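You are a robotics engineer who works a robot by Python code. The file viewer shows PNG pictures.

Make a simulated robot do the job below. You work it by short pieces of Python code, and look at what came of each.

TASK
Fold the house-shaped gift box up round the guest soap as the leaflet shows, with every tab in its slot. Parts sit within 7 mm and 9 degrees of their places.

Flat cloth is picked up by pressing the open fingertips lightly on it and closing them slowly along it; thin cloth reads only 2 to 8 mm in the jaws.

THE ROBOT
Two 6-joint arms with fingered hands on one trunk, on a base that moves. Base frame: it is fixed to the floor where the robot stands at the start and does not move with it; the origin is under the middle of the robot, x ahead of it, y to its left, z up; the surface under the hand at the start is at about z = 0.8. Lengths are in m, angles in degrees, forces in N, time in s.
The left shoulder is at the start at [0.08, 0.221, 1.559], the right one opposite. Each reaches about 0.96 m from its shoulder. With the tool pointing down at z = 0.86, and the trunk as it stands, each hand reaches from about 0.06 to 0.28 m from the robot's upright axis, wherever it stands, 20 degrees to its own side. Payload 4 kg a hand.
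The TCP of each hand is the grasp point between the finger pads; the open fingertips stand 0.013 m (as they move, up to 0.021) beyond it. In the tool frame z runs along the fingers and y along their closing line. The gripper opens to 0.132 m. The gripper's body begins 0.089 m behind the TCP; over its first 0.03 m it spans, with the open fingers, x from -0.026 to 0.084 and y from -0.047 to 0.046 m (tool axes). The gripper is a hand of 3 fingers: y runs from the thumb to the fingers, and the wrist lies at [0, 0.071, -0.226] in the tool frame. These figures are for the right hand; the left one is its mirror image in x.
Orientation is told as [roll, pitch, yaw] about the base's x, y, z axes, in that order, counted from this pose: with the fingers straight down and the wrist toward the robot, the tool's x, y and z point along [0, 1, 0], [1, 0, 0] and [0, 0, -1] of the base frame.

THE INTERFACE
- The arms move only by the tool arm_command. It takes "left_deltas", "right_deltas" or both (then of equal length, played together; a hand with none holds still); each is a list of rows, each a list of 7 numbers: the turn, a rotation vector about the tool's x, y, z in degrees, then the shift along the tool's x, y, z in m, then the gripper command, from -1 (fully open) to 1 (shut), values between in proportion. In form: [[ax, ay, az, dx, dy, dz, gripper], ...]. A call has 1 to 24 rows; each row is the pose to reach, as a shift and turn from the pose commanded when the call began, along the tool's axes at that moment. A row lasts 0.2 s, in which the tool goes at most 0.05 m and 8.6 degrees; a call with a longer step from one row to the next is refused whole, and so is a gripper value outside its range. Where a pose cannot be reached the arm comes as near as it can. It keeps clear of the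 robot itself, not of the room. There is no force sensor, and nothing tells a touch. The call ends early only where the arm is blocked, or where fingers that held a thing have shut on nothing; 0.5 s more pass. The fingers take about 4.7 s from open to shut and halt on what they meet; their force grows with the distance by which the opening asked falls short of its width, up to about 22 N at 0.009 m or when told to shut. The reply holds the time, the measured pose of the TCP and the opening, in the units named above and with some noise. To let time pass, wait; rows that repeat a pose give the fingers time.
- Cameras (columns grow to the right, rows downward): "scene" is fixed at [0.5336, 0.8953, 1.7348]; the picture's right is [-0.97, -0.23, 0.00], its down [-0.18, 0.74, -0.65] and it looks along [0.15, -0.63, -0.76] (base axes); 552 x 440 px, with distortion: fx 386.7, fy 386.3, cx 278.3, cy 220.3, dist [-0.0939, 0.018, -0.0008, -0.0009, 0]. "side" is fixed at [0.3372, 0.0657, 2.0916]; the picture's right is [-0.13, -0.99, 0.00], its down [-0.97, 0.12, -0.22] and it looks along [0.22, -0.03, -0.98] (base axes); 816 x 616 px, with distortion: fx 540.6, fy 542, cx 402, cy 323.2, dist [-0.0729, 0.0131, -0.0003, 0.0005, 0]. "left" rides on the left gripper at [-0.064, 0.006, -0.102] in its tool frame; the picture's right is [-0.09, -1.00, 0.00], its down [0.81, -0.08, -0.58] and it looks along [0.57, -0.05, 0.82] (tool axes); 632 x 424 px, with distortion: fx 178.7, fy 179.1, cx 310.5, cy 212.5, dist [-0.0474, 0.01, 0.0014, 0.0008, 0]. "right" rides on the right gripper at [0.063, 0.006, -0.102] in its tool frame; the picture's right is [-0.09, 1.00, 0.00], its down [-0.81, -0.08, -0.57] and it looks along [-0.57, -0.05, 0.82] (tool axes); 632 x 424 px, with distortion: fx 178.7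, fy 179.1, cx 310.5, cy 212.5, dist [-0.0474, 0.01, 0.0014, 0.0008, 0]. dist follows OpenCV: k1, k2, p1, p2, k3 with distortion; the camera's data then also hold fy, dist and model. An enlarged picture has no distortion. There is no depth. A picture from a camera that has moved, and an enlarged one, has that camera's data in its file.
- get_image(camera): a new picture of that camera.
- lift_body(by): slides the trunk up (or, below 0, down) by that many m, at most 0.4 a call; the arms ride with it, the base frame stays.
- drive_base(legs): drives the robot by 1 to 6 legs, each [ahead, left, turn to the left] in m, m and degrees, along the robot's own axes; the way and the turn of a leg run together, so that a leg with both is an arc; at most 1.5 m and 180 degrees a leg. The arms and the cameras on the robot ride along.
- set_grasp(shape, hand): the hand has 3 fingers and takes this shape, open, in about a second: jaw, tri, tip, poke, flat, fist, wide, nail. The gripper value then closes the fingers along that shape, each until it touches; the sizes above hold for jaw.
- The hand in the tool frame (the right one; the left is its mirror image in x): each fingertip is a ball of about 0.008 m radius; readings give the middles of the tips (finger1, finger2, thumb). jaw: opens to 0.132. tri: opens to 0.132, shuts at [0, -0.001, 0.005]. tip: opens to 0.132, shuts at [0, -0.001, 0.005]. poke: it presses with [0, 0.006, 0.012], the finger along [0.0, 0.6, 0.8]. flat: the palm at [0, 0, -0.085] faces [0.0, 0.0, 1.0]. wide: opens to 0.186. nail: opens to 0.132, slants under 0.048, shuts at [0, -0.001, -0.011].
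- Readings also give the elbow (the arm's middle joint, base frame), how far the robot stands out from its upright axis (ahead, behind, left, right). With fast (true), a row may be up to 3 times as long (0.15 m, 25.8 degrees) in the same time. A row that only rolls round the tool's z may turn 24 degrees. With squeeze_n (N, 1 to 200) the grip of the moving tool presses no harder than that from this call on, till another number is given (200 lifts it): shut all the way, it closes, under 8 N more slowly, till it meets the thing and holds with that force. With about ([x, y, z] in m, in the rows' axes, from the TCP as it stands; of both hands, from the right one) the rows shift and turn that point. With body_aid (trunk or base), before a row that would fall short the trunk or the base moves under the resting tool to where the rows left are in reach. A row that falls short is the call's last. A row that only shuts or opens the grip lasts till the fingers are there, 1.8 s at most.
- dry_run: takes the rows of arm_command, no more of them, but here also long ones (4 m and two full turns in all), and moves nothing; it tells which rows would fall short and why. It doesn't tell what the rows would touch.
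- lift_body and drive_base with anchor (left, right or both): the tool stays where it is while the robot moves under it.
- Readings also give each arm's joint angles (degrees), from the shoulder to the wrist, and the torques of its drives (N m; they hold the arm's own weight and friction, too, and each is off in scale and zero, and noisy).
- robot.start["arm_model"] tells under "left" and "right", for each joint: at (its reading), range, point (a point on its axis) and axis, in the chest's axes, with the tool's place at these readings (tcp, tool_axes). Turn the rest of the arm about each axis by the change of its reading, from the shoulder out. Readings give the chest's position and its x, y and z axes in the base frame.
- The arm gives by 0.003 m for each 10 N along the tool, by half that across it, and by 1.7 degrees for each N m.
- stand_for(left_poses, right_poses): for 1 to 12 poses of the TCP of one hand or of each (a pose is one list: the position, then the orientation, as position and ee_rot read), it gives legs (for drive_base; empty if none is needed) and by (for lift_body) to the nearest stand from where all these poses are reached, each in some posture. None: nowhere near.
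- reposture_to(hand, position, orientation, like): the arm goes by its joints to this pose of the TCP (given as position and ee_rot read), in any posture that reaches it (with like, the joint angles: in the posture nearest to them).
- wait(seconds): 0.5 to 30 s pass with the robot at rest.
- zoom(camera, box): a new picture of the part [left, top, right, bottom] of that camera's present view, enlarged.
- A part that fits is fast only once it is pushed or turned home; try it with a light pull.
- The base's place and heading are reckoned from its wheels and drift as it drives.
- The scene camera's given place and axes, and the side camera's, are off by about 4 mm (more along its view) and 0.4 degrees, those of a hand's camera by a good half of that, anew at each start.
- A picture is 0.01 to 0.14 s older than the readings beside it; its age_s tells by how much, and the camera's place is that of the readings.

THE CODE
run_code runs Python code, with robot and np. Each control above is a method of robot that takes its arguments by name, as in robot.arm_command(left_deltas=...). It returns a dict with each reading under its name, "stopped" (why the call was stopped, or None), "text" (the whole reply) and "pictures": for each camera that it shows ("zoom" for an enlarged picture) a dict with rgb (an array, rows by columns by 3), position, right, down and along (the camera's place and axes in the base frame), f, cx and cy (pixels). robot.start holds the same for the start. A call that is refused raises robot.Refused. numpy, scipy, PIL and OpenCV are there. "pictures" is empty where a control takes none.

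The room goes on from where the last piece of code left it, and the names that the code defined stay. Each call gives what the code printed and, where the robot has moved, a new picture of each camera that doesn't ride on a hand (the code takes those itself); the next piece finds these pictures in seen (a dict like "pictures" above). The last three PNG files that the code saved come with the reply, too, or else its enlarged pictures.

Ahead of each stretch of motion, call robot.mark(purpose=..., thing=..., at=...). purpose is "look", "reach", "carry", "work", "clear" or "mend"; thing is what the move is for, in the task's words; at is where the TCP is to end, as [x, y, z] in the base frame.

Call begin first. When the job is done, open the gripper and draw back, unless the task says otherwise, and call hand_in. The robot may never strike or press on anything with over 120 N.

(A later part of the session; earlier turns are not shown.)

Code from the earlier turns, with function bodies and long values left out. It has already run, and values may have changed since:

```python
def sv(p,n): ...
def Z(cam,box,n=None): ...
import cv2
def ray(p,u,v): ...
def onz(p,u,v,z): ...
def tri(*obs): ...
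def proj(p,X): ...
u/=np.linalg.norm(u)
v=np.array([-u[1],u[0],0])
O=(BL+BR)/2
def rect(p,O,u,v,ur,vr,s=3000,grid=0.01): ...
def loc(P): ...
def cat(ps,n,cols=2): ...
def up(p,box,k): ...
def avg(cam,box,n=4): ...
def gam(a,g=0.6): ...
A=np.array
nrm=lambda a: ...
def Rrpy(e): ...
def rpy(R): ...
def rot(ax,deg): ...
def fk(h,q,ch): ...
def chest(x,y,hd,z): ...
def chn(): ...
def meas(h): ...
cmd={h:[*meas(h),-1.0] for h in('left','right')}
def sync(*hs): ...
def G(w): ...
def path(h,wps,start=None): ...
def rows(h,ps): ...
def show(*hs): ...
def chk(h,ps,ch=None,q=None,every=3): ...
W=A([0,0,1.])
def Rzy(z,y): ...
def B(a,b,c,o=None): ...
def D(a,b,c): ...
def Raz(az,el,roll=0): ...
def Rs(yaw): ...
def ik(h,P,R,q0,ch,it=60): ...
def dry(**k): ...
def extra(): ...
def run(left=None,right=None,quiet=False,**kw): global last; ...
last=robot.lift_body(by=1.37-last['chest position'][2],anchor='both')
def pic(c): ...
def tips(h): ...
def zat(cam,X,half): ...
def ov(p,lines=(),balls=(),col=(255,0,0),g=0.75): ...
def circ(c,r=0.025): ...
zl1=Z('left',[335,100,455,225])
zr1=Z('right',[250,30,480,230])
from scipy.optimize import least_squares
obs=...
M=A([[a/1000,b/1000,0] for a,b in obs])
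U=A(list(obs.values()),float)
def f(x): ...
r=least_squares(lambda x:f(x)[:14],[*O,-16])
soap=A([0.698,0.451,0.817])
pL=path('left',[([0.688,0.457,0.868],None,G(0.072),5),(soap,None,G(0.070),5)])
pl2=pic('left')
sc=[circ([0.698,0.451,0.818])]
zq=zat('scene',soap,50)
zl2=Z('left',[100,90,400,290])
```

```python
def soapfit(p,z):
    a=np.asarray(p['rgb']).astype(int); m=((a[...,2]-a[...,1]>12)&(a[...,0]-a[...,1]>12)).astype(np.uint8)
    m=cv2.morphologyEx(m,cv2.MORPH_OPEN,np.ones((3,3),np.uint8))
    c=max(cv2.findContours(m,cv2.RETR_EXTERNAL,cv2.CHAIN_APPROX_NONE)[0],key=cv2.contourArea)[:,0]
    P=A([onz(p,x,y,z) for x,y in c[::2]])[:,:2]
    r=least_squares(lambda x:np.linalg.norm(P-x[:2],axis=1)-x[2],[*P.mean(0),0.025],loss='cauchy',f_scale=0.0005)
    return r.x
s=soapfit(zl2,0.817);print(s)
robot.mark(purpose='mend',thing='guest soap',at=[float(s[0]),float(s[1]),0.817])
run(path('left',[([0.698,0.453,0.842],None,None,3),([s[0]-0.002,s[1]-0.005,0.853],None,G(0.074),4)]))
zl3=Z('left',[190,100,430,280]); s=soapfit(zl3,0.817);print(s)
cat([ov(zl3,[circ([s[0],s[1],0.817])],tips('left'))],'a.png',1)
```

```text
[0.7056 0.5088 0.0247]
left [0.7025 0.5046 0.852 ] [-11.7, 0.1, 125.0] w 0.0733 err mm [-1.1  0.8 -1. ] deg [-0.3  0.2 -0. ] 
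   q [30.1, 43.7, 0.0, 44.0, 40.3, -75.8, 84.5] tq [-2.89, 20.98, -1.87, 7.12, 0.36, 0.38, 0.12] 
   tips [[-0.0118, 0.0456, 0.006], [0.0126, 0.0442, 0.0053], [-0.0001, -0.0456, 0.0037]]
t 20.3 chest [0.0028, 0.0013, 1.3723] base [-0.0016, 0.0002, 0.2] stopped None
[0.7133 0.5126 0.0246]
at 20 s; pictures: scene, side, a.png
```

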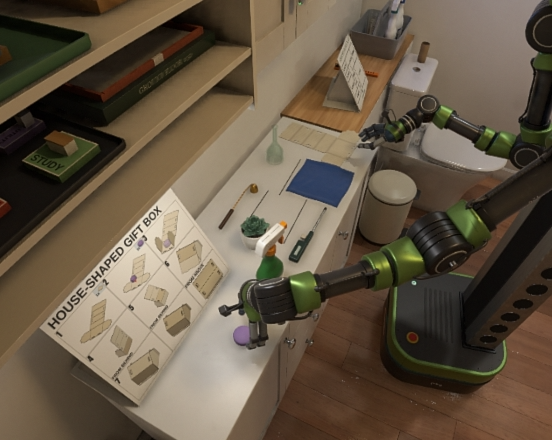

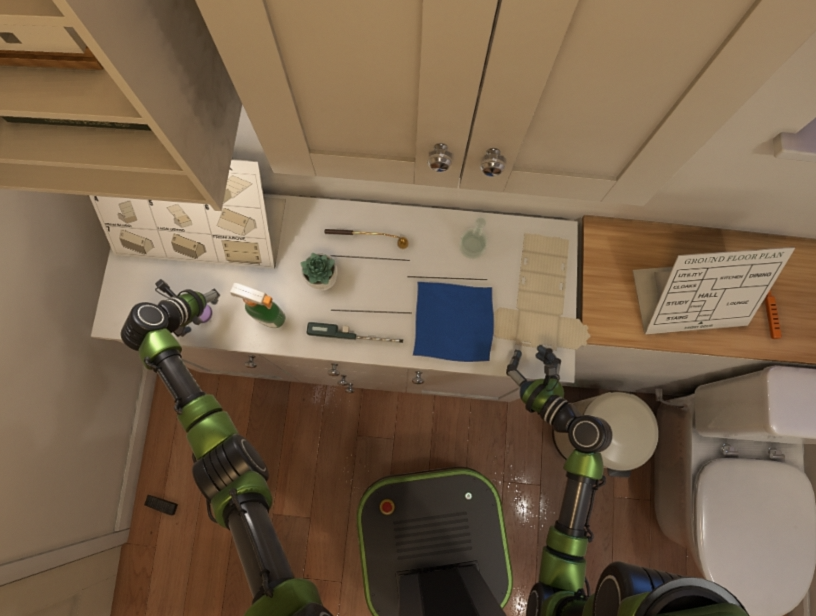

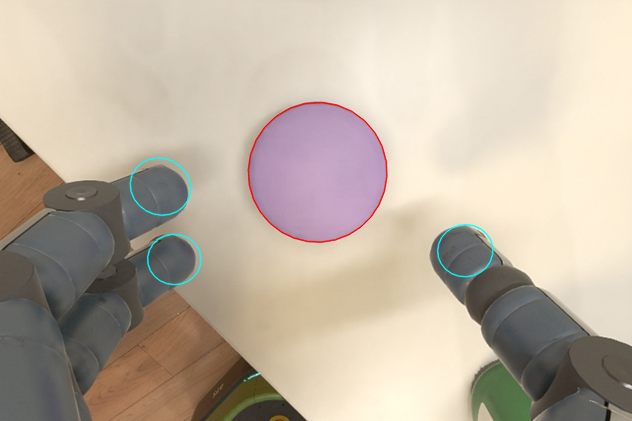

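```python
soap=A([0.712,0.512,0.8175])
robot.mark(purpose='reach',thing='guest soap',at=list(map(float,soap)))
pL=path('left',[([0.711,0.511,0.838],None,None,2),(soap,None,G(0.070),4)]);chk('left',pL)
run(pL)
zl3=Z('left',[190,100,430,280]); s=soapfit(zl3,0.817);print(s)
if np.linalg.norm(s[:2]-soap[:2])<0.004:
    run(path('left',[(None,None,G(0.036),1)]),squeeze_n=10)
zl4=Z('left',[190,100,430,280])
cat([ov(zl3,[circ([s[0],s[1],0.817])]),ov(zl4,[],tips('left')),gam(zat('scene',soap,50)['rgb'])],'a.png',3)
```

```text
2 [ 30.  51.   0.  26.  42. -68.  77.] err 0.000 elb [0.35 0.38 1.16] wr [0.632 0.542 1.053]
5 [ 30.  57.   0.  14.  45. -62.  71.] err 0.017 elb [0.37 0.39 1.2 ] wr [0.636 0.544 1.048]
left [0.7135 0.5126 0.8178] [-11.8, 0.0, 125.1] w 0.0703 err mm [1.5 0.6 0.3] deg [-0.1  0.2  0.1] 
   q [30.3, 54.6, 0.0, 16.7, 44.3, -63.8, 72.7] tq [-3.69, 20.11, -2.08, 5.34, 0.28, 0.05, 0.29] 
   tips [[-0.0115, 0.0434, 0.0049], [0.0116, 0.0436, 0.0057], [0.0002, -0.0452, 0.0035]]
t 22.0 chest [0.0027, 0.0013, 1.3723] base [-0.0016, 0.0002, 0.2] stopped None
[0.7132 0.5116 0.0248]
left [0.713  0.5126 0.8175] [-11.8, -0.3, 125.0] w 0.0446 err mm [ 1.   0.6 -0. ] deg [0.1 0.3 0. ] 
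   q [30.2, 54.7, 0.0, 16.6, 44.2, -63.8, 72.8] tq [-3.45, 20.17, -1.89, 5.96, 0.63, -0.03, 0.26] 
   tips [[-0.0123, 0.03, 0.0053], [0.0118, 0.0305, 0.0053], [0.0009, -0.0302, 0.0033]]
t 23.6 chest [0.0027, 0.0015, 1.3723] base [-0.0016, 0.0002, 0.2] stopped None
at 24 s; pictures: scene, side, a.png
```

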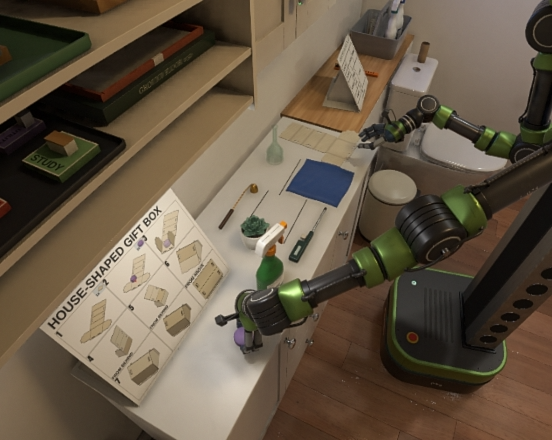

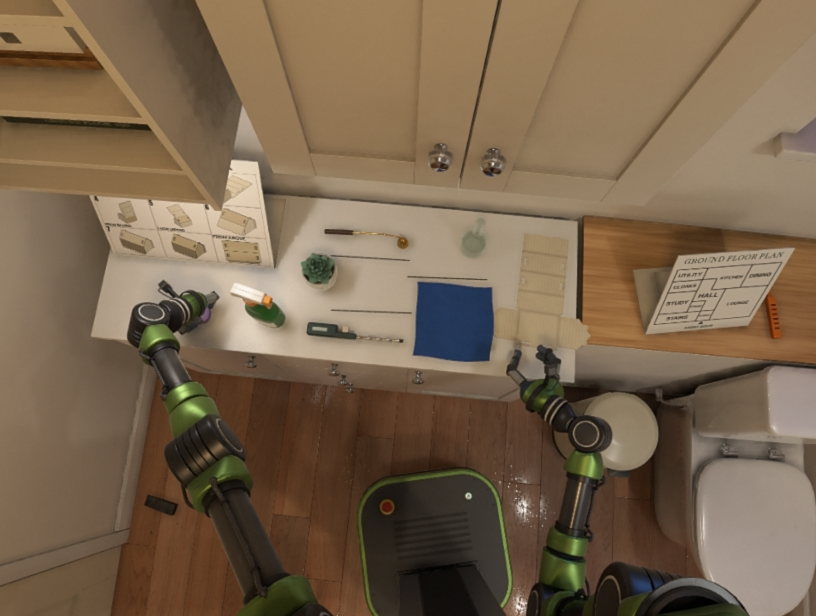

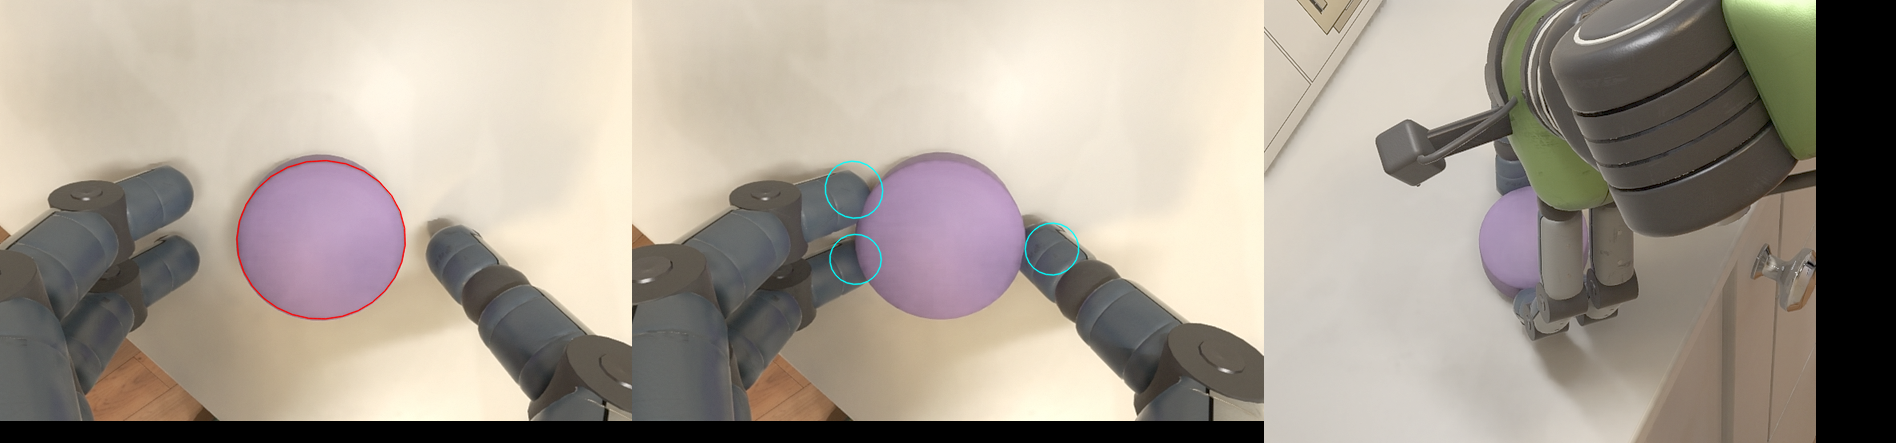

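```python
robot.mark(purpose='carry',thing='guest soap',at=[0.574,-0.305,0.819])
P0={h:cmd[h][0].copy() for h in cmd}; z0=last['chest position'][2]
last=robot.lift_body(by=0.08)
for h in cmd: cmd[h][0]=P0[h]+[0,0,last['chest position'][2]-z0]
show();print(extra())
pL=path('left',[([0.56,0.48,0.89],Rs(112),None,5),([0.51,0.26,0.875],Rs(62),None,7),([0.565,0.0,0.86],Rs(8),None,8)])
chk('left',pL,every=2);dry(left=pL)
```

```text
left [0.7128 0.5128 0.896 ] [-11.9, 0.1, 125.1] w 0.0445 err mm [0.8 0.8 0.5] deg [-0.1  0.   0.1] 
   q [30.3, 54.8, 0.0, 16.3, 44.5, -63.7, 72.5] tq [-2.92, 22.73, -2.03, 6.39, 0.36, 0.15, 0.18] 
   tips [[-0.0123, 0.03, 0.0053], [0.012, 0.0286, 0.0051], [0.0009, -0.0302, 0.0033]]
right [ 0.5008 -0.2481  0.9703] [55.3, 0.2, -93.8] w 0.0323 err mm [0.8 1.9 2.3] deg [ 0.2 -0.3  0.1] 
   q [20.9, -21.1, 0.0, 119.5, 58.6, -69.8, 44.5] tq [1.26, 1.35, -2.1, 11.29, 0.76, 0.28, -0.09] 
   tips [[0.0122, 0.0246, 0.0048], [-0.012, 0.0244, 0.0047], [0.0003, -0.0252, 0.0037]]
t 25.3 chest [0.0032, 0.0015, 1.4503] base [-0.0016, 0.0002, 0.2] stopped None
{}
1 [ 34.  33.   0.  56.  41. -83.  79.] err 0.000 elb [0.28 0.35 1.16] wr [0.559 0.544 1.115]
3 [ 36.  24.   0.  71.  41. -92.  77.] err 0.000 elb [0.23 0.33 1.12] wr [0.505 0.535 1.112]
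5 [  36.   19.    0.   77.   42. -100.   70.] err 0.000 elb [0.21 0.32 1.11] wr [0.485 0.521 1.109]
7 [  32.   15.    0.   83.   41. -107.   63.] err 0.000 elb [0.19 0.29 1.1 ] wr [0.481 0.477 1.105]
9 [  25.   10.    0.   88.   41. -112.   58.] err 0.000 elb [0.17 0.27 1.09] wr [0.486 0.412 1.1  ]
11 [  16.    9.    0.   89.   39. -115.   53.] err 0.004 elb [0.17 0.25 1.09] wr [0.502 0.344 1.096]
12 [  12.    9.    0.   88.   39. -115.   51.] err 0.011 elb [0.18 0.24 1.09] wr [0.513 0.313 1.094]
13 [   7.   11.    0.   86.   38. -115.   49.] err 0.017 elb [0.18 0.24 1.09] wr [0.525 0.28  1.092]
14 [   3.   12.    0.   84.   37. -115.   46.] err 0.021 elb [0.2  0.23 1.09] wr [0.539 0.246 1.09 ]
15 [  -1.   15.    0.   80.   36. -115.   43.] err 0.024 elb [0.21 0.22 1.1 ] wr [0.554 0.21  1.088]
16 [  -6.   18.    0.   75.   34. -115.   40.] err 0.024 elb [0.23 0.21 1.1 ] wr [0.571 0.174 1.087]
17 [ -10.   22.    0.   69.   32. -115.   36.] err 0.022 elb [0.25 0.19 1.12] wr [0.589 0.136 1.085]
18 [ -13.   27.    0.   61.   30. -115.   31.] err 0.016 elb [0.28 0.18 1.13] wr [0.608 0.096 1.083]
19 [ -17.   34.    0.   49.   27. -115.   25.] err 0.000 elb [0.31 0.15 1.16] wr [0.628 0.056 1.081]
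left hand would fall short: row 12, 13, 14, 15, 16, 17, 18, 19, 20 (row 12: joint 5 at its end (1 is at the shoulder); short by 0.011 m and 3.0 degrees; the last pose is in reach with the trunk moved by 0.05 m; with body_aid the robot looks for a place from which the rows are in reach)
left fingertips at the last pose, as now bent (base frame): [[0.597, -0.009, 0.859], [0.593, 0.014, 0.854], [0.536, -0.005, 0.859]]
at 25 s; pictures: scene, side
```

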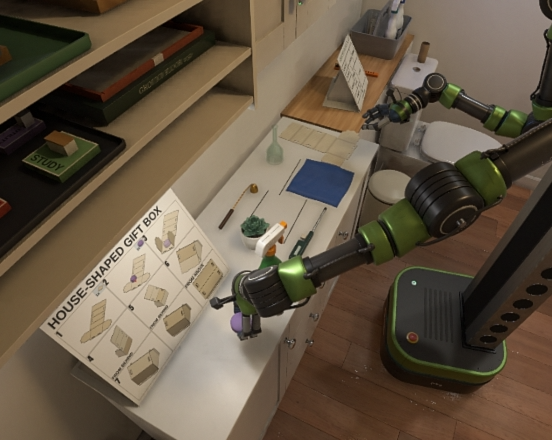

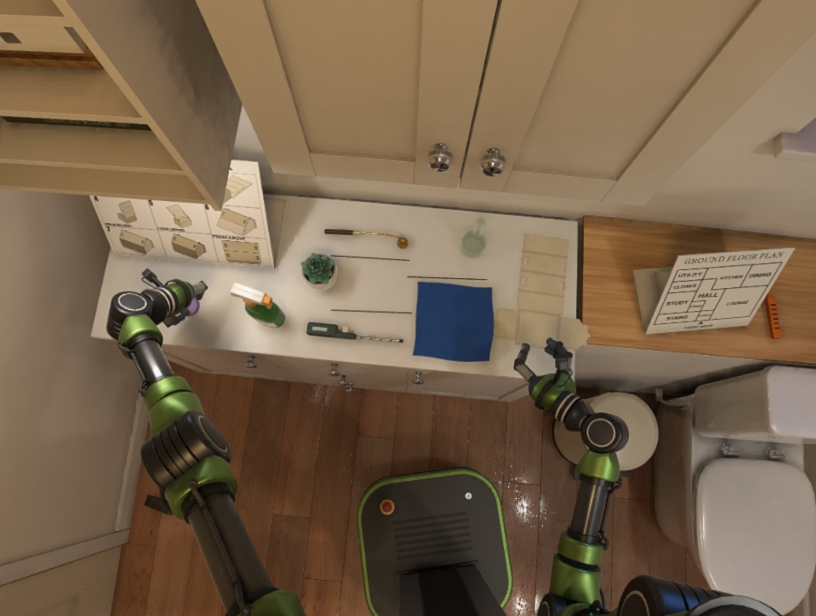

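```python
def marg(h,ps,ch=None):
    ch=ch or chn(); q=last[h+'_joint angles'];qs=[];es=[]
    for P,R,g in ps: q,e,pts=ik(h,P,R,q,ch);qs.append(q);es.append(e)
    qs=A(qs);print(h,'min',np.round(qs.min(0)),'max',np.round(qs.max(0)),'step',np.round(np.abs(np.diff(np.vstack([last[h+'_joint angles'],qs]),axis=0)).max()),'err %.4f'%max(es))
    return max(es)<1e-3 and np.abs(qs[:,5]).max()<113
pL=path('left',[([0.57,0.48,0.885],Rs(115),None,5),([0.53,0.26,0.86],Rs(80),None,7),([0.575,0.0,0.85],Rs(22),None,9)])
assert marg('left',pL)
run(pL)
def rebase(old,new):
    Q=rot(W,new[2]-old[2])
    for h in cmd: cmd[h][0]=Q@(cmd[h][0]-[old[0],old[1],0])+[new[0],new[1],0]; cmd[h][1]=Q@cmd[h][1]
old=last['robot x, y, heading']
last=robot.drive_base(legs=[[0.06,-0.085,-20]])
rebase(old,last['robot x, y, heading']);show();print(extra())
```

```text
left min [ -16.    8.    0.   42.   33. -109.   37.] max [ 36.  41.   0.  88.  42. -75.  79.] step 26.0 err 0.0002
left [ 0.5745 -0.0007  0.8515] [-12.1, 0.0, 21.9] w 0.0445 err mm [-0.5 -0.7  1.5] deg [-0.1 -0.  -0.1] 
   q [-15.7, 31.0, 0.0, 52.8, 33.2, -109.0, 37.0] tq [-2.45, 16.67, -2.2, 6.84, 0.46, -0.1, 0.14] 
   tips [[-0.0123, 0.03, 0.0053], [0.012, 0.0286, 0.0051], [0.0009, -0.0302, 0.0033]]
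t 30.7 chest [0.0026, -0.0, 1.4505] base [-0.0016, 0.0002, 0.2] stopped None
left [ 0.5818 -0.2916  0.8514] [-12.0, -0.1, 2.0] w 0.0445 err mm [0.3 3.3 1.4] deg [ 0.  -0.1  0.1] 
   q [-15.6, 31.1, 0.0, 52.6, 33.3, -109.0, 37.0] tq [-3.0, 17.6, -2.1, 6.26, 0.43, -0.06, 0.09] 
   tips [[-0.0123, 0.03, 0.0053], [0.012, 0.0286, 0.0051], [0.0009, -0.0302, 0.0033]]
right [ 0.4288 -0.4993  0.9699] [55.3, 0.2, -113.8] w 0.0323 err mm [3.6 4.6 1.9] deg [ 0.1 -0.4  0.2] 
   q [20.8, -21.1, 0.0, 119.5, 58.6, -69.7, 44.6] tq [0.7, 1.7, -1.83, 10.07, 0.64, 0.4, -0.14] 
   tips [[0.0115, 0.0246, 0.005], [-0.012, 0.0258, 0.0048], [0.0003, -0.0252, 0.0037]]
t 33.0 chest [0.0448, -0.0944, 1.4507] base [0.0401, -0.0966, -19.9] stopped None
{}
at 33 s; pictures: scene, side
```

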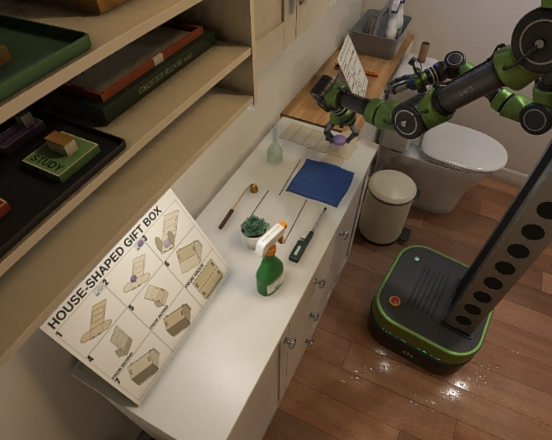

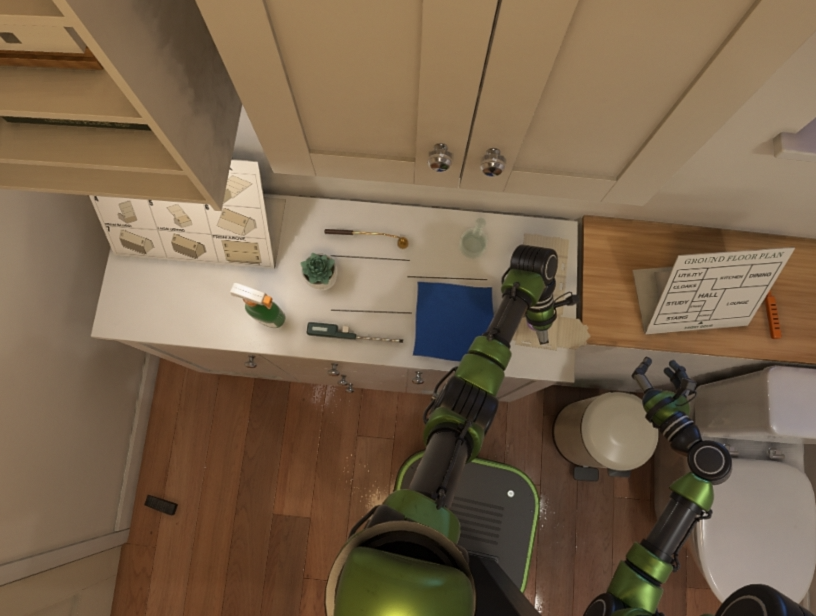

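```python
sync()
def setB(o,yaw):
    global O,u,v,YAW
    O=A(o,float);YAW=yaw;u=rot(W,yaw)[:,0];v=rot(W,yaw)[:,1]
Oapp=O.copy()
setB([0.613,-0.3155,0.8015],-15.9)
GAB=A([(-1.5,0),(-1.5,49),(-15.5,61),(-12.6,67.7),(-20.1,73.9),(-26.8,70.1),(-40.2,81.3),(-53.6,70.1),(-60.3,73.9),(-67.8,67.7),(-64.9,61),(-78.8,49),(-78.8,0)])
def Bs(L): return A([B(*x) for x in L])
def gp(side,ang,a,r,off=0):
    t=np.radians(ang); return (a,side*(50.7+r*np.cos(t)+off*np.sin(t)),r*np.sin(t)-off*np.cos(t))
SL=[50.2,52.1,52.0,49.2]
def sp(angs,s,b,off=0):
    p=np.zeros(2);t=0
    for i in range(4):
        t+=np.radians(angs[i]);d=A([np.cos(t),np.sin(t)])
        if s<=SL[i]+1e-9 or i==3: p=p+s*d+off*A([d[1],-d[0]]);break
        p=p+SL[i]*d;s-=SL[i]
    return (p[0],b,p[1])
def model(gl=0,gr=0,an=(0,0,0,0)):
    L=[[(0,50.7,0),(0,-50.7,0),(-88.4,-50.7,0),(-88.4,50.7,0),(0,50.7,0)]]
    cs=np.r_[0,np.cumsum(SL)]
    for s,g in((1,gl),(-1,gr)):
        L.append([gp(s,g,a,r) for a,r in GAB])
        L.append([(-78,s*13.3,0),(-78,s*36.7,0),(-82.5,s*36.7,0),(-82.5,s*13.3,0),(-78,s*13.3,0)])
        L.append([sp(an,0,s*50.7),sp(an,3.7,s*58.3)]+[sp(an,c,s*58.3) for c in cs[1:]])
        for a,b in((67,85.6),(119.1,137.8)): L.append([sp(an,x,s*y) for x,y in((a,44.2),(b,44.2),(b,51.6),(a,51.6),(a,44.2))])
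        L.append([sp(an,x,s*y) for x,y in((203.5,14.5),(205.6,17),(205.6,33.5),(203.5,36))])
    for c in cs[1:]: L.append([sp(an,c,58.3),sp(an,c,-58.3)])
    return [Bs(l) for l in L]
zl5=Z('left',[20,60,500,380]);zr5=Z('right',[170,30,370,170])
cat([cv2.resize(ov(z,[],g=0.8),None,fx=1.5,fy=1.5) for z in(zl5,zr5)],'a.png')
cat([ov(z,model()) for z in(zl5,zr5)],'b.png')
```

```text
at 33 s; pictures: a.png, b.png
```

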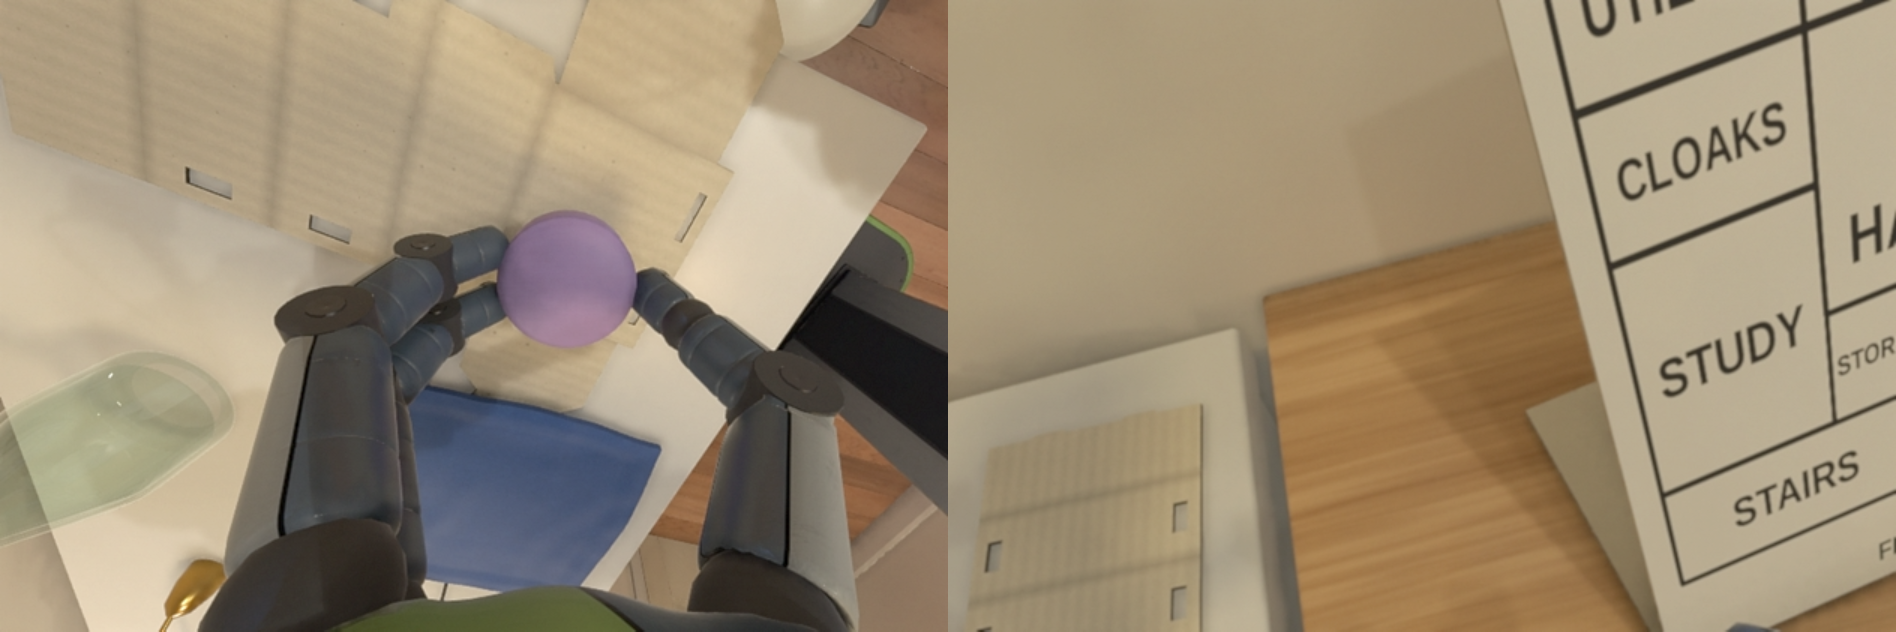

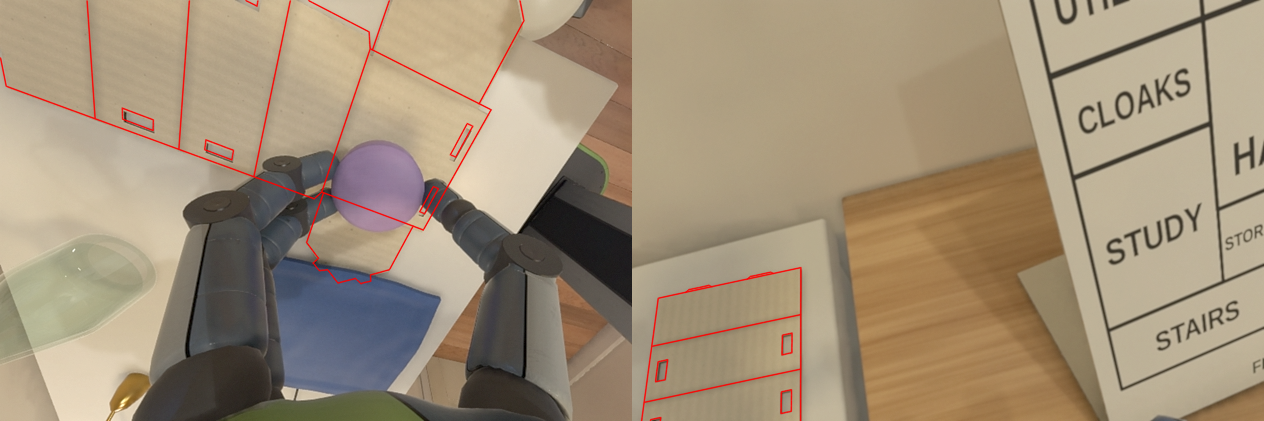

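```python
def fitB(obs,z=None):
    def f(x):
        o=A([x[0],x[1],x[2] if z is None else z])
        return np.concatenate([(proj(p,o+rot(W,x[3])@A(m)/1000)[0]-A(px)) for p,m,px in obs])
    r=least_squares(f,[*O,YAW]);print('fit',r.x,'res',np.round(r.fun,1));return r.x
ob={(0,-50.7):(558,83),(-88.4,-50.7):(733,173),(-88.4,50.7):(634,348),(203.5,58.3):(13,133),(137.8,44.2):(187,167),(119.1,51.6):(232,199),(85.6,44.2):(311,213),(67,51.6):(349,243),(-82.5,-36.7):(707,196),(-82.5,-13.3):(681,241),(-78.8,-99.6):(783,47)}
x=fitB([(zl5,(*k,0),A(p)/1.5-0.17) for k,p in ob.items()])
setB([x[0],x[1],0.8015],x[3])
print(soapfit(zl5,0.851)[:2]-meas('left')[0][:2])
Pp=B(-40.2,1,17.5)
pL=path('left',[(Pp+[0,0,0.012],Rs(YAW),None,5),(Pp,None,None,4)])
pR=path('right',[(B(-150,-135,40),Raz(5,25,90),0.85,9)])
print(marg('left',pL),marg('right',pR))
```

```text
fit [  0.6126  -0.3125   0.8007 -16.4369] res [-1.2 -0.4  0.7  0.4 -1.   0.9  0.9 -0.7  0.  -0.7  0.3  0.2 -0.   0.5  0.2  0.4 -0.2  0.9  0.2  1.  -0.  -1.8]
[0.0038 0.0006]
left min [ -18.   33.    0.   22.   23. -108.   15.] max [ -16.   44.    0.   47.   31. -101.   33.] step 5.0 err 0.0001
right min [ 10. -23.   0.  92.  60. -68.   5.] max [ 20. -21.   0. 116.  80. -57.  41.] step 5.0 err 0.0000
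True True
at 33 s; pictures: none, as the robot has not moved
```

```python
Pp=B(-43,0.5,17.3)
robot.mark(purpose='carry',thing='guest soap',at=list(map(float,Pp)))
pL=path('left',[(Pp+[0,0,0.010],Rs(YAW),None,5),(Pp,None,None,4)])
run(pL,pR)
zl5=Z('left',[150,20,500,300]); s=soapfit(zl5,0.8185); print(loc(A([s[0],s[1],0.8])),s[2])
cat([ov(zl5,model()),ov(pic('right'),model())],'a.png')
```

```text
{'right hand out of reach, approached as far as the arm can': "row 3 (row 3: the arm would meet the robot's body; short by 0.015 m and 1.0 degrees)"}
left [ 0.5749 -0.299   0.8356] [-12.1, 0.1, -9.1] w 0.0445 err mm [ 3.4  0.8 16.8] deg [-0.1  0.1  7.3] 
   q [-17.3, 35.4, 0.0, 42.4, 28.0, -108.8, 25.6] tq [-3.15, 17.6, -1.89, 6.4, 0.39, -0.29, 0.23] 
   tips [[-0.0123, 0.03, 0.0053], [0.012, 0.0286, 0.0051], [0.0009, -0.0302, 0.0033]]
right [ 0.4294 -0.4757  0.9372] [57.5, 0.2, -110.9] w 0.026 err mm [ -1.1 -76.2  95.7] deg [ 2.3  7.2 -9.4] 
   q [18.3, -23.0, 0.0, 114.1, 62.7, -65.4, 35.4] tq [0.62, 0.89, -1.67, 10.88, 0.71, 0.31, -0.07] 
   tips [[0.012, 0.0204, 0.0052], [-0.0122, 0.0203, 0.0054], [-0.0003, -0.0216, 0.0036]]
t 34.9 chest [0.0458, -0.0956, 1.4512] base [0.0401, -0.0966, -19.9] stopped None
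Traceback (most recent call last):
  File "code29", line 4, in <module>
    run(pL,pR)
    ~~~^^^^^^^
  File "code18", line 19, in run
    show(*ps); raise RuntimeError(str((i,last['stopped'],ex)))
               ^^^^^^^^^^^^^^^^^^^^^^^^^^^^^^^^^^^^^^^^^^^^^^^
RuntimeError: (0, None, {'right hand out of reach, approached as far as the arm can': "row 3 (row 3: the arm would meet the robot's body; short by 0.015 m and 1.0 degrees)"})
at 35 s; pictures: scene, side
```

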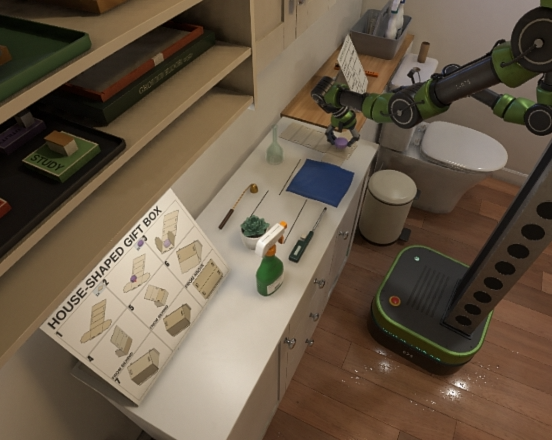

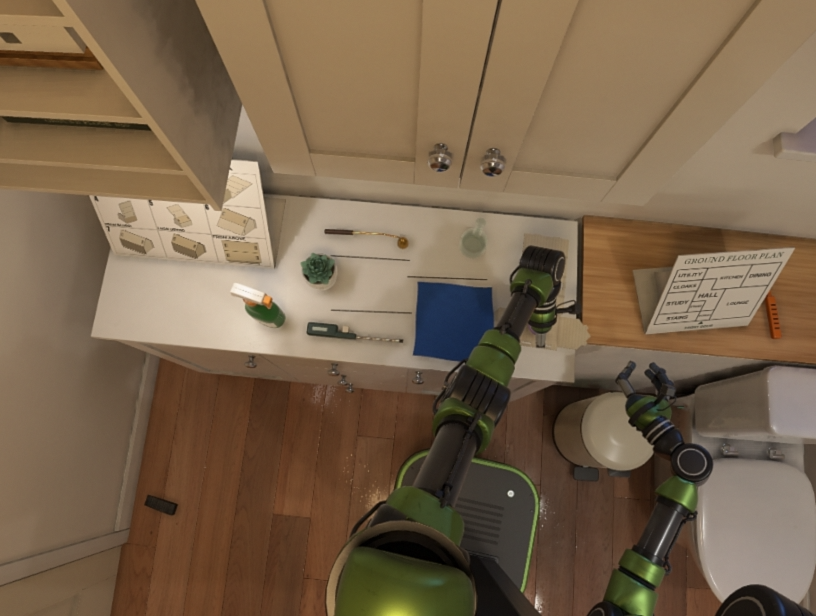

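```python
print(pL[2][0],pR[1][0],pR[2][0])
cmd['left']=list(pL[2]); sync('right'); cmd['right'][2]=G(0.026)
def ok(left=None,right=None):
    ps={h:list(p) for h,p in(('left',left),('right',right)) if p}
    n=max(len(p) for p in ps.values())
    for h,p in ps.items(): p+= [p[-1]]*(n-len(p)); marg(h,p)
    t=robot.dry_run(**{h+'_deltas':rows(h,p[::-int(np.ceil(n/24))][::-1]) for h,p in ps.items()})['text']
    if 'every row' not in t: print(t)
    return 'every row' in t
def go(left=None,right=None,**k):
    assert ok(left,right); run(left,right,**k)
pL=path('left',[(Pp+[0,0,0.008],Rs(YAW),None,3),(Pp,None,None,4)])
pR=path('right',[(B(-115,-145,55),Raz(8,28,90),0.85,7)])
go(pL,pR)
zl5=Z('left',[150,20,500,300]); s=soapfit(zl5,0.8185); print(loc(A([s[0],s[1],0.8])),s[2])
cat([ov(zl5,model()),ov(pic('right'),model())],'a.png')
```

```text
[ 0.5736 -0.2982  0.8363] [ 0.4292 -0.4771  0.9414] [ 0.4294 -0.466   0.9271]
left min [ -18.   37.    0.   26.   23. -108.   16.] max [ -18.   42.    0.   38.   27. -103.   22.] step 4.0 err 0.0002
right min [ 12. -22.   0.  93.  64. -65.  13.] max [ 17. -17.   0. 111.  73. -64.  32.] step 3.0 err 0.0000
left [ 0.5743 -0.3004  0.8192] [-11.9, 0.1, -16.3] w 0.0445 err mm [ 2.8 -0.6  0.4] deg [0.1 0.1 0.1] 
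   q [-18.1, 41.3, 0.0, 28.6, 23.5, -104.4, 16.2] tq [-3.02, 18.42, -2.2, 5.38, 0.09, -0.19, 0.23] 
   tips [[-0.0123, 0.03, 0.0053], [0.012, 0.0286, 0.0051], [0.0009, -0.0302, 0.0033]]
right [ 0.4605 -0.4184  0.8581] [62.1, 0.1, -98.2] w 0.0098 err mm [-0.7  0.6  1.6] deg [ 0.1 -0.1  0.2] 
   q [11.8, -17.8, 0.0, 94.1, 73.2, -63.9, 13.3] tq [1.77, 2.67, -1.57, 9.55, 0.78, -0.09, -0.21] 
   tips [[0.0116, 0.0096, 0.0045], [-0.0125, 0.0097, 0.0044], [0.0005, -0.0086, 0.0016]]
t 37.0 chest [0.0456, -0.0957, 1.4512] base [0.0401, -0.0966, -19.9] stopped None
[-39.1   2.4] 0.024993046438581766
at 37 s; pictures: scene, side, a.png
```

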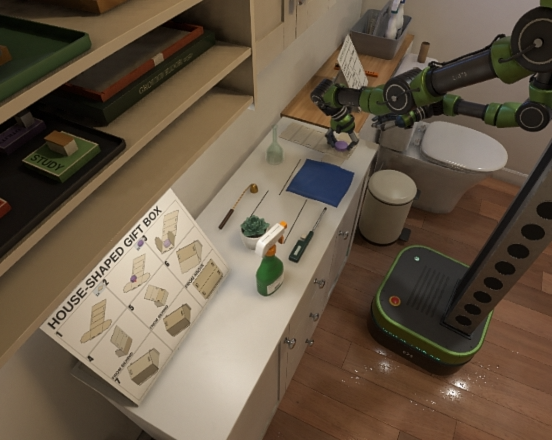

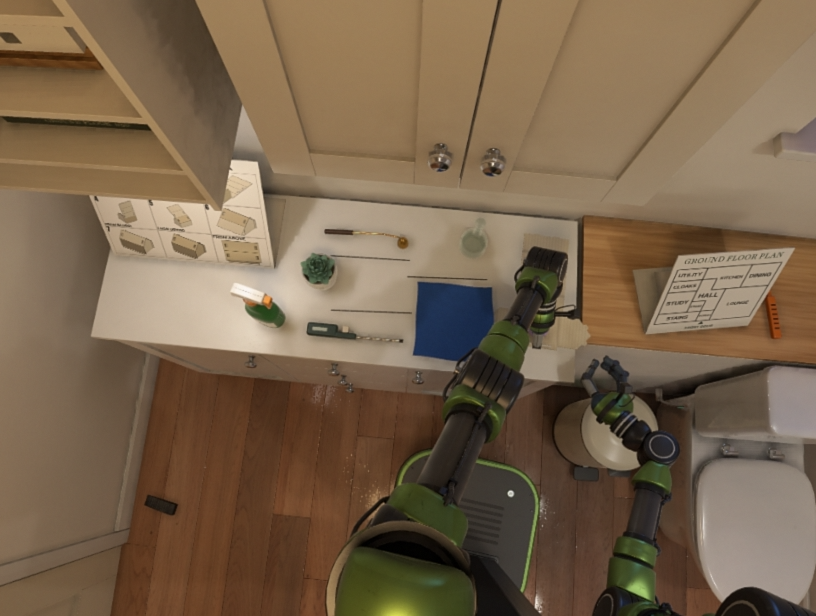

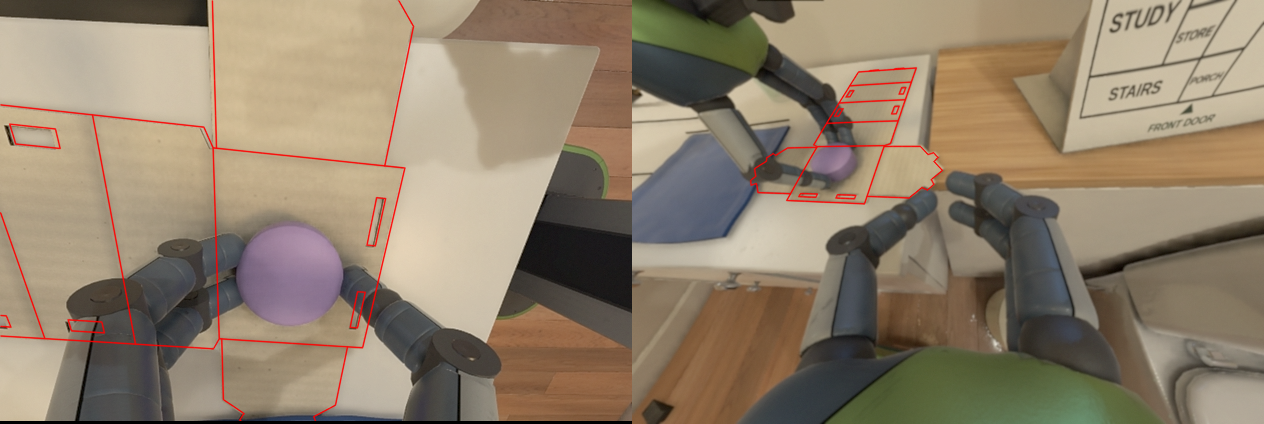

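```python
Rh=rot(v,-3)@Rs(YAW)
robot.mark(purpose='reach',thing='gift box floor',at=list(map(float,B(-43,-1,9.5))))
go(path('left',[(B(-43.5,-1.2,17),None,None,1),(None,None,G(0.055),1),(B(-43,-1.2,9.5),Rh,None,5)]))
zl5=Z('left',[150,20,500,300]); s=soapfit(zl5,0.8185); print(loc(A([s[0],s[1],0.8])),s[2])
def L3(P): return np.round((A(P)-O)@np.c_[u,v,W]*1000,1)
print(L3(tips('left')))
cat([ov(zl5,model()),ov(zat('right',B(-40,0,0),55),[],tips('left'))],'a.png')
```

```text
left min [ -19.   39.    0.   26.   23. -103.   16.] max [ -18.   43.    0.   32.   23. -102.   16.] step 3.0 err 0.0001
left [ 0.5715 -0.3025  0.8172] [-12.1, -2.5, -16.3] w 0.0547 err mm [ 0.5 -1.   6.2] deg [0.  0.5 0.1] 
   q [-18.6, 37.8, 0.0, 35.2, 23.1, -104.7, 17.1] tq [-2.46, 11.25, -1.98, 2.2, -0.8, 1.16, 0.29] 
   tips [[-0.0117, 0.0349, 0.0045], [0.012, 0.0357, 0.0055], [0.0003, -0.0356, 0.0029]]
t 39.9 chest [0.044, -0.0948, 1.4517] base [0.0401, -0.0966, -19.9] stopped None
[-37.7  -1.4] 0.02482060701051114
[[ -7.2 -14.4  15.3]
 [ -6.2   8.6   9.4]
 [-77.7  -2.5  11.3]]
at 40 s; pictures: scene, side, a.png
```

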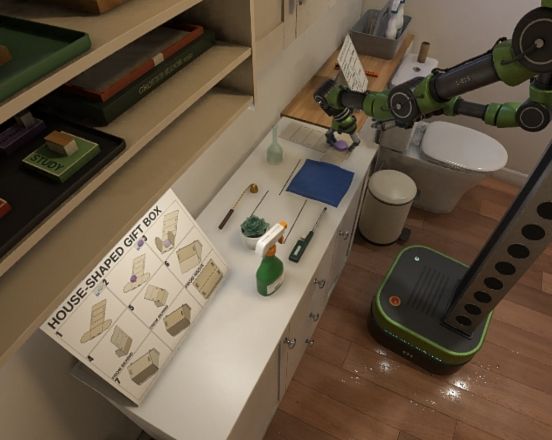

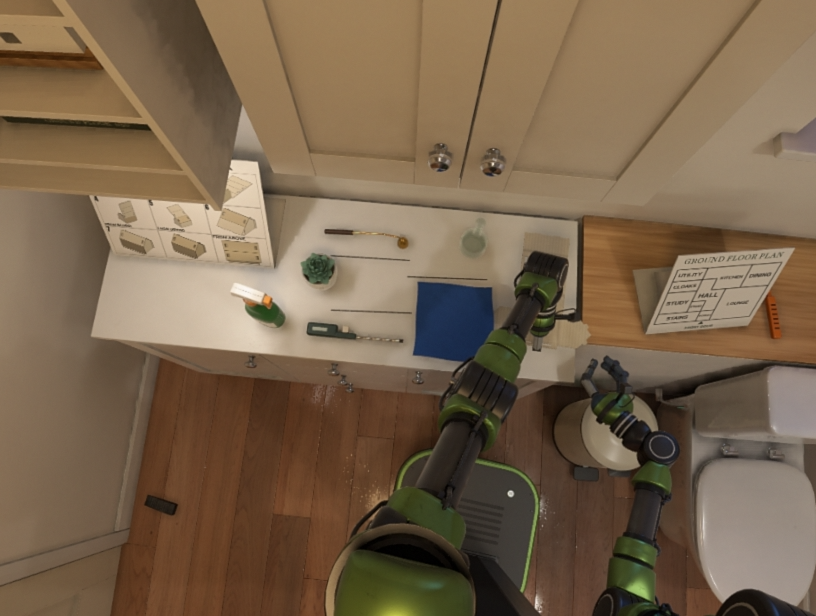

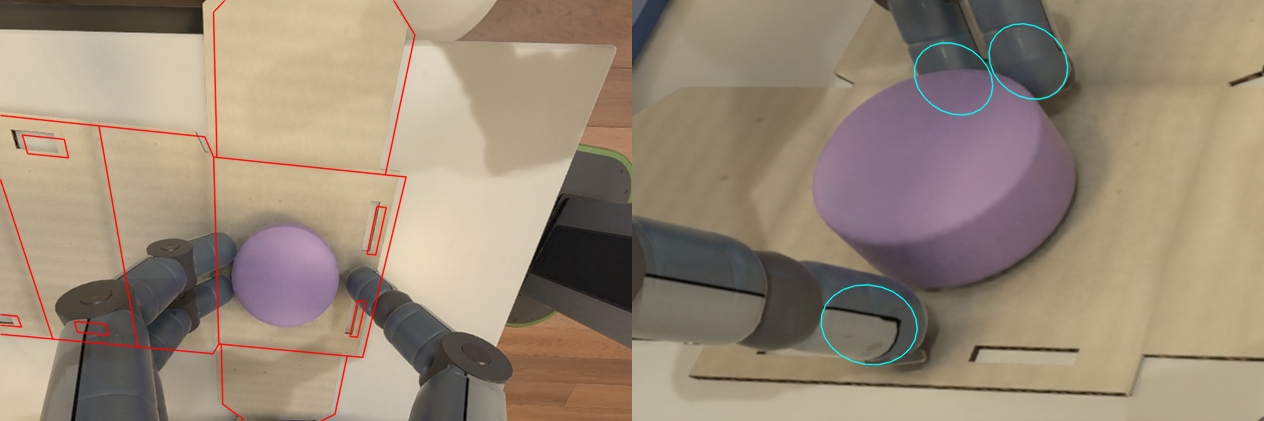

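```python
Pd=B(-43-24,-1.2-29,11)
robot.mark(purpose='work',thing='gift box blank, out from under the cloth',at=list(map(float,Pd)))
go(path('left',[(B(-46,-5,11),None,None,2),(Pd,None,None,6)]),path('right',[(B(-128,-140,5),Raz(5,25,90),0.94,8)]))
zl5=Z('left',[150,20,500,300]); zr6=Z('right',[90,60,400,260])
print(L3(tips('left')))
cat([cv2.resize(ov(z,[],g=0.8),None,fx=1.5,fy=1.5) for z in(zl5,zr6)],'a.png')
```

```text
left min [ -22.   36.    0.   31.   23. -103.   16.] max [ -19.   39.    0.   38.   25. -102.   21.] step 4.0 err 0.0001
right min [ 10. -17.   0.  81.  74. -63.  -1.] max [ 11. -16.   0.  91.  83. -56.  12.] step 3.0 err 0.0000
left [ 0.5429 -0.3238  0.8172] [-12.1, -2.7, -16.4] w 0.0534 err mm [ 3.1 -1.3  4.7] deg [-0.   0.3  0. ] 
   q [-22.2, 34.6, 0.0, 41.1, 25.1, -105.7, 21.4] tq [-5.25, 11.35, -1.73, 3.17, 0.33, -0.04, 0.19] 
   tips [[-0.0117, 0.0349, 0.0045], [0.0124, 0.0348, 0.0046], [-0.0003, -0.035, 0.0024]]
right [ 0.45   -0.4093  0.8095] [65.2, -0.1, -101.4] w 0.0039 err mm [-0.2  1.2  3. ] deg [-0.1 -0.2  0. ] 
   q [9.6, -17.4, 0.0, 82.8, 83.0, -56.6, -1.2] tq [1.11, 1.5, -1.45, 8.49, 0.85, -0.07, -0.23] 
   tips [[0.012, 0.01, 0.0047], [-0.0125, 0.0106, 0.0053], [-0.0008, -0.0105, 0.0041]]
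t 42.2 chest [0.045, -0.0955, 1.4505] base [0.0401, -0.0966, -19.9] stopped None
[[-28.7 -42.9  15.4]
 [-28.5 -19.4  10.3]
 [-98.5 -31.4  11.8]]
at 42 s; pictures: scene, side, a.png
```

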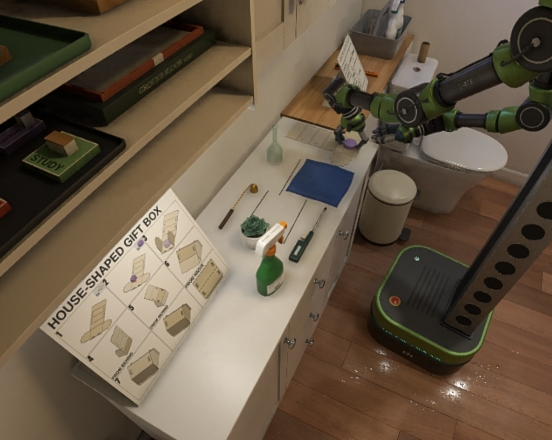

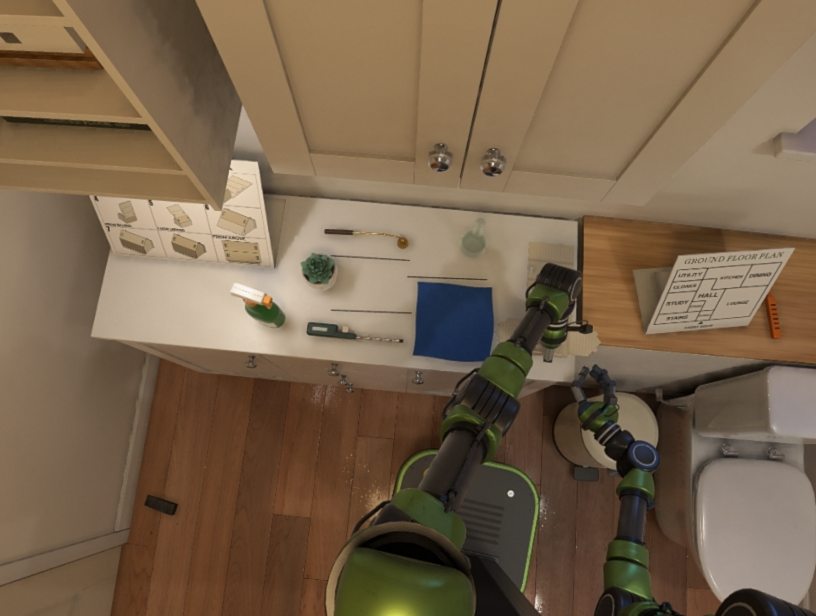

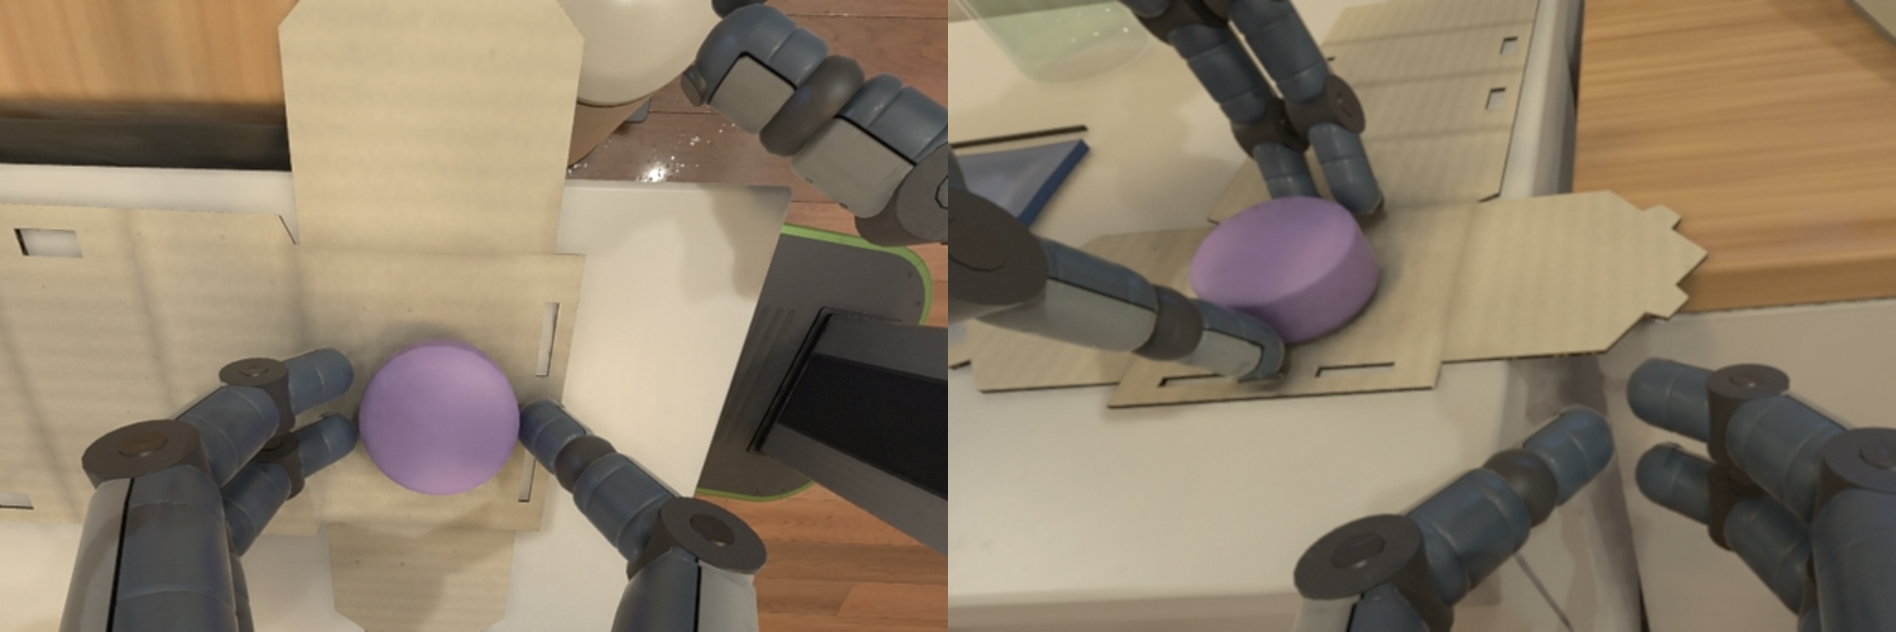

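```python
Oold=(O.copy(),YAW)
def px(p,dx=0): return (A(p)-[dx,0])/1.5-0.17
ob={(0,-50.7):(295,244),(-88.4,-50.7):(585,254),(-88.4,50.7):(541,530),(85.6,-51.6):(14,227),(67,-44.2):(83,258),(-82.5,-36.7):(559,303),(-82.5,-13.3):(548,376),(-78.8,-99.6):(584,36),(-1.5,-99.6):(279,28),(-78.8,99.6):(502,609)}
ob2={(-88.4,-50.7):(1436,385),(-88.4,50.7):(1107,404),(-40.2,-132):(1707,254),(-78.8,-99.6):(1608,350),(-1.5,-99.6):(1613,191),(3.7,58.3):(1208,217)}
o1=[(zl5,(*k,0),px(p)) for k,p in ob.items()];o2=[(zr6,(*k,0),px(p,948)) for k,p in ob2.items()]
fitB(o1);fitB(o2);x=fitB(o1+o2)
setB(x[:3],x[3])
s=soapfit(zl5,O[2]+0.017); print('soap',loc(A([s[0],s[1],0.8])),s[2])
print('counter',[L3(onz(zl5,*px(p),0.8)) for p in[(790,188),(570,181),(0,165),(697,492)]],'wood',L3(onz(zr6,*px((1720,262),948),0.8)),L3(onz(zl5,*px((280,120)),0.8)))
def intool(h,p,uv,xt):
    P,R=meas(h);o,d=ray(p,*uv);o=R.T@(o-P);d=R.T@d;return np.round((o+d*(xt-o[0])/d[0])*1000,1)
print('R thumb PIP',intool('right',zr6,px((1358,550),948),0.0105),'DIP',intool('right',zr6,px((1520,487),948),0.0),'tip',intool('right',zr6,px((1580,440),948),0.0))
print('R f1 DIP',intool('right',zr6,px((1748,380),948),0.0215),'PIP',intool('right',zr6,px((1862,455),948),0.0225),'tip',intool('right',zr6,px((1660,393),948),0.012))
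print('L thumb PIP',intool('left',zl5,px((714,533)),-0.0105),'DIP',intool('left',zl5,px((585,462)),0.0),'tip',intool('left',zl5,px((545,423)),0.0))
print('L f1 DIP',intool('left',zl5,px((254,370)),-0.0215),'PIP',intool('left',zl5,px((143,446)),-0.0225))
cat([ov(pic('left'),model()),ov(pic('right'),model()),gam(zat('scene',B(-40,0,0),45)['rgb'])],'a.png',3)
```

```text
fit [  0.5903  -0.3325   0.8024 -13.2932] res [-0.3 -1.5  0.1 -0.4 -1.   0.1  1.6  0.3  0.9 -1.  -0.4 -1.  -0.2 -1.2 -1.1  1.  -0.3 -0.5  1.2  5.8]
fit [  0.5904  -0.3339   0.8002 -13.4444] res [ 0.  -0.1  0.1 -0.2  1.8  0.2 -0.6 -0.3 -1.4  0.4 -0.   0.1]
fit [  0.5903  -0.3332   0.8009 -13.3394] res [ 0.5 -2.9 -1.  -1.8 -1.7 -2.3  4.1 -1.2  2.9 -2.6 -1.3 -2.5 -1.  -3.1 -2.3  1.2  0.9 -0.5  0.7  3.3 -1.7 -0.9 -2.6 -0.6  0.6 -1.  -2.  -1.3 -2.7
 -0.7 -2.2 -0.5]
soap [-46.5   1.4] 0.025216079330695026
counter [array([-144.5,  -69.2,   -0.9]), array([-81.5, -68.8,  -0.9]), array([ 86.3, -67.3,  -0.9]), array([-147.8,   31.6,   -0.9])] wood [ -44.1 -135.5   -0.9] [  1.4 -80.5  -0.9]
R thumb PIP [ 10.5 -41.7 -41.9] DIP [  0.  -22.9 -12.8] tip [  0.  -11.3   5. ]
R f1 DIP [ 21.5  24.3 -15.1] PIP [ 22.5  34.1 -43.5] tip [12.   8.6  2.2]
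L thumb PIP [-10.5 -51.4 -53.1] DIP [  0.  -39.5 -19.5] tip [  0.  -32.3  -0.4]
L f1 DIP [-21.5  46.4 -22.3] PIP [-22.5  51.2 -53.8]
at 42 s; pictures: a.png
```

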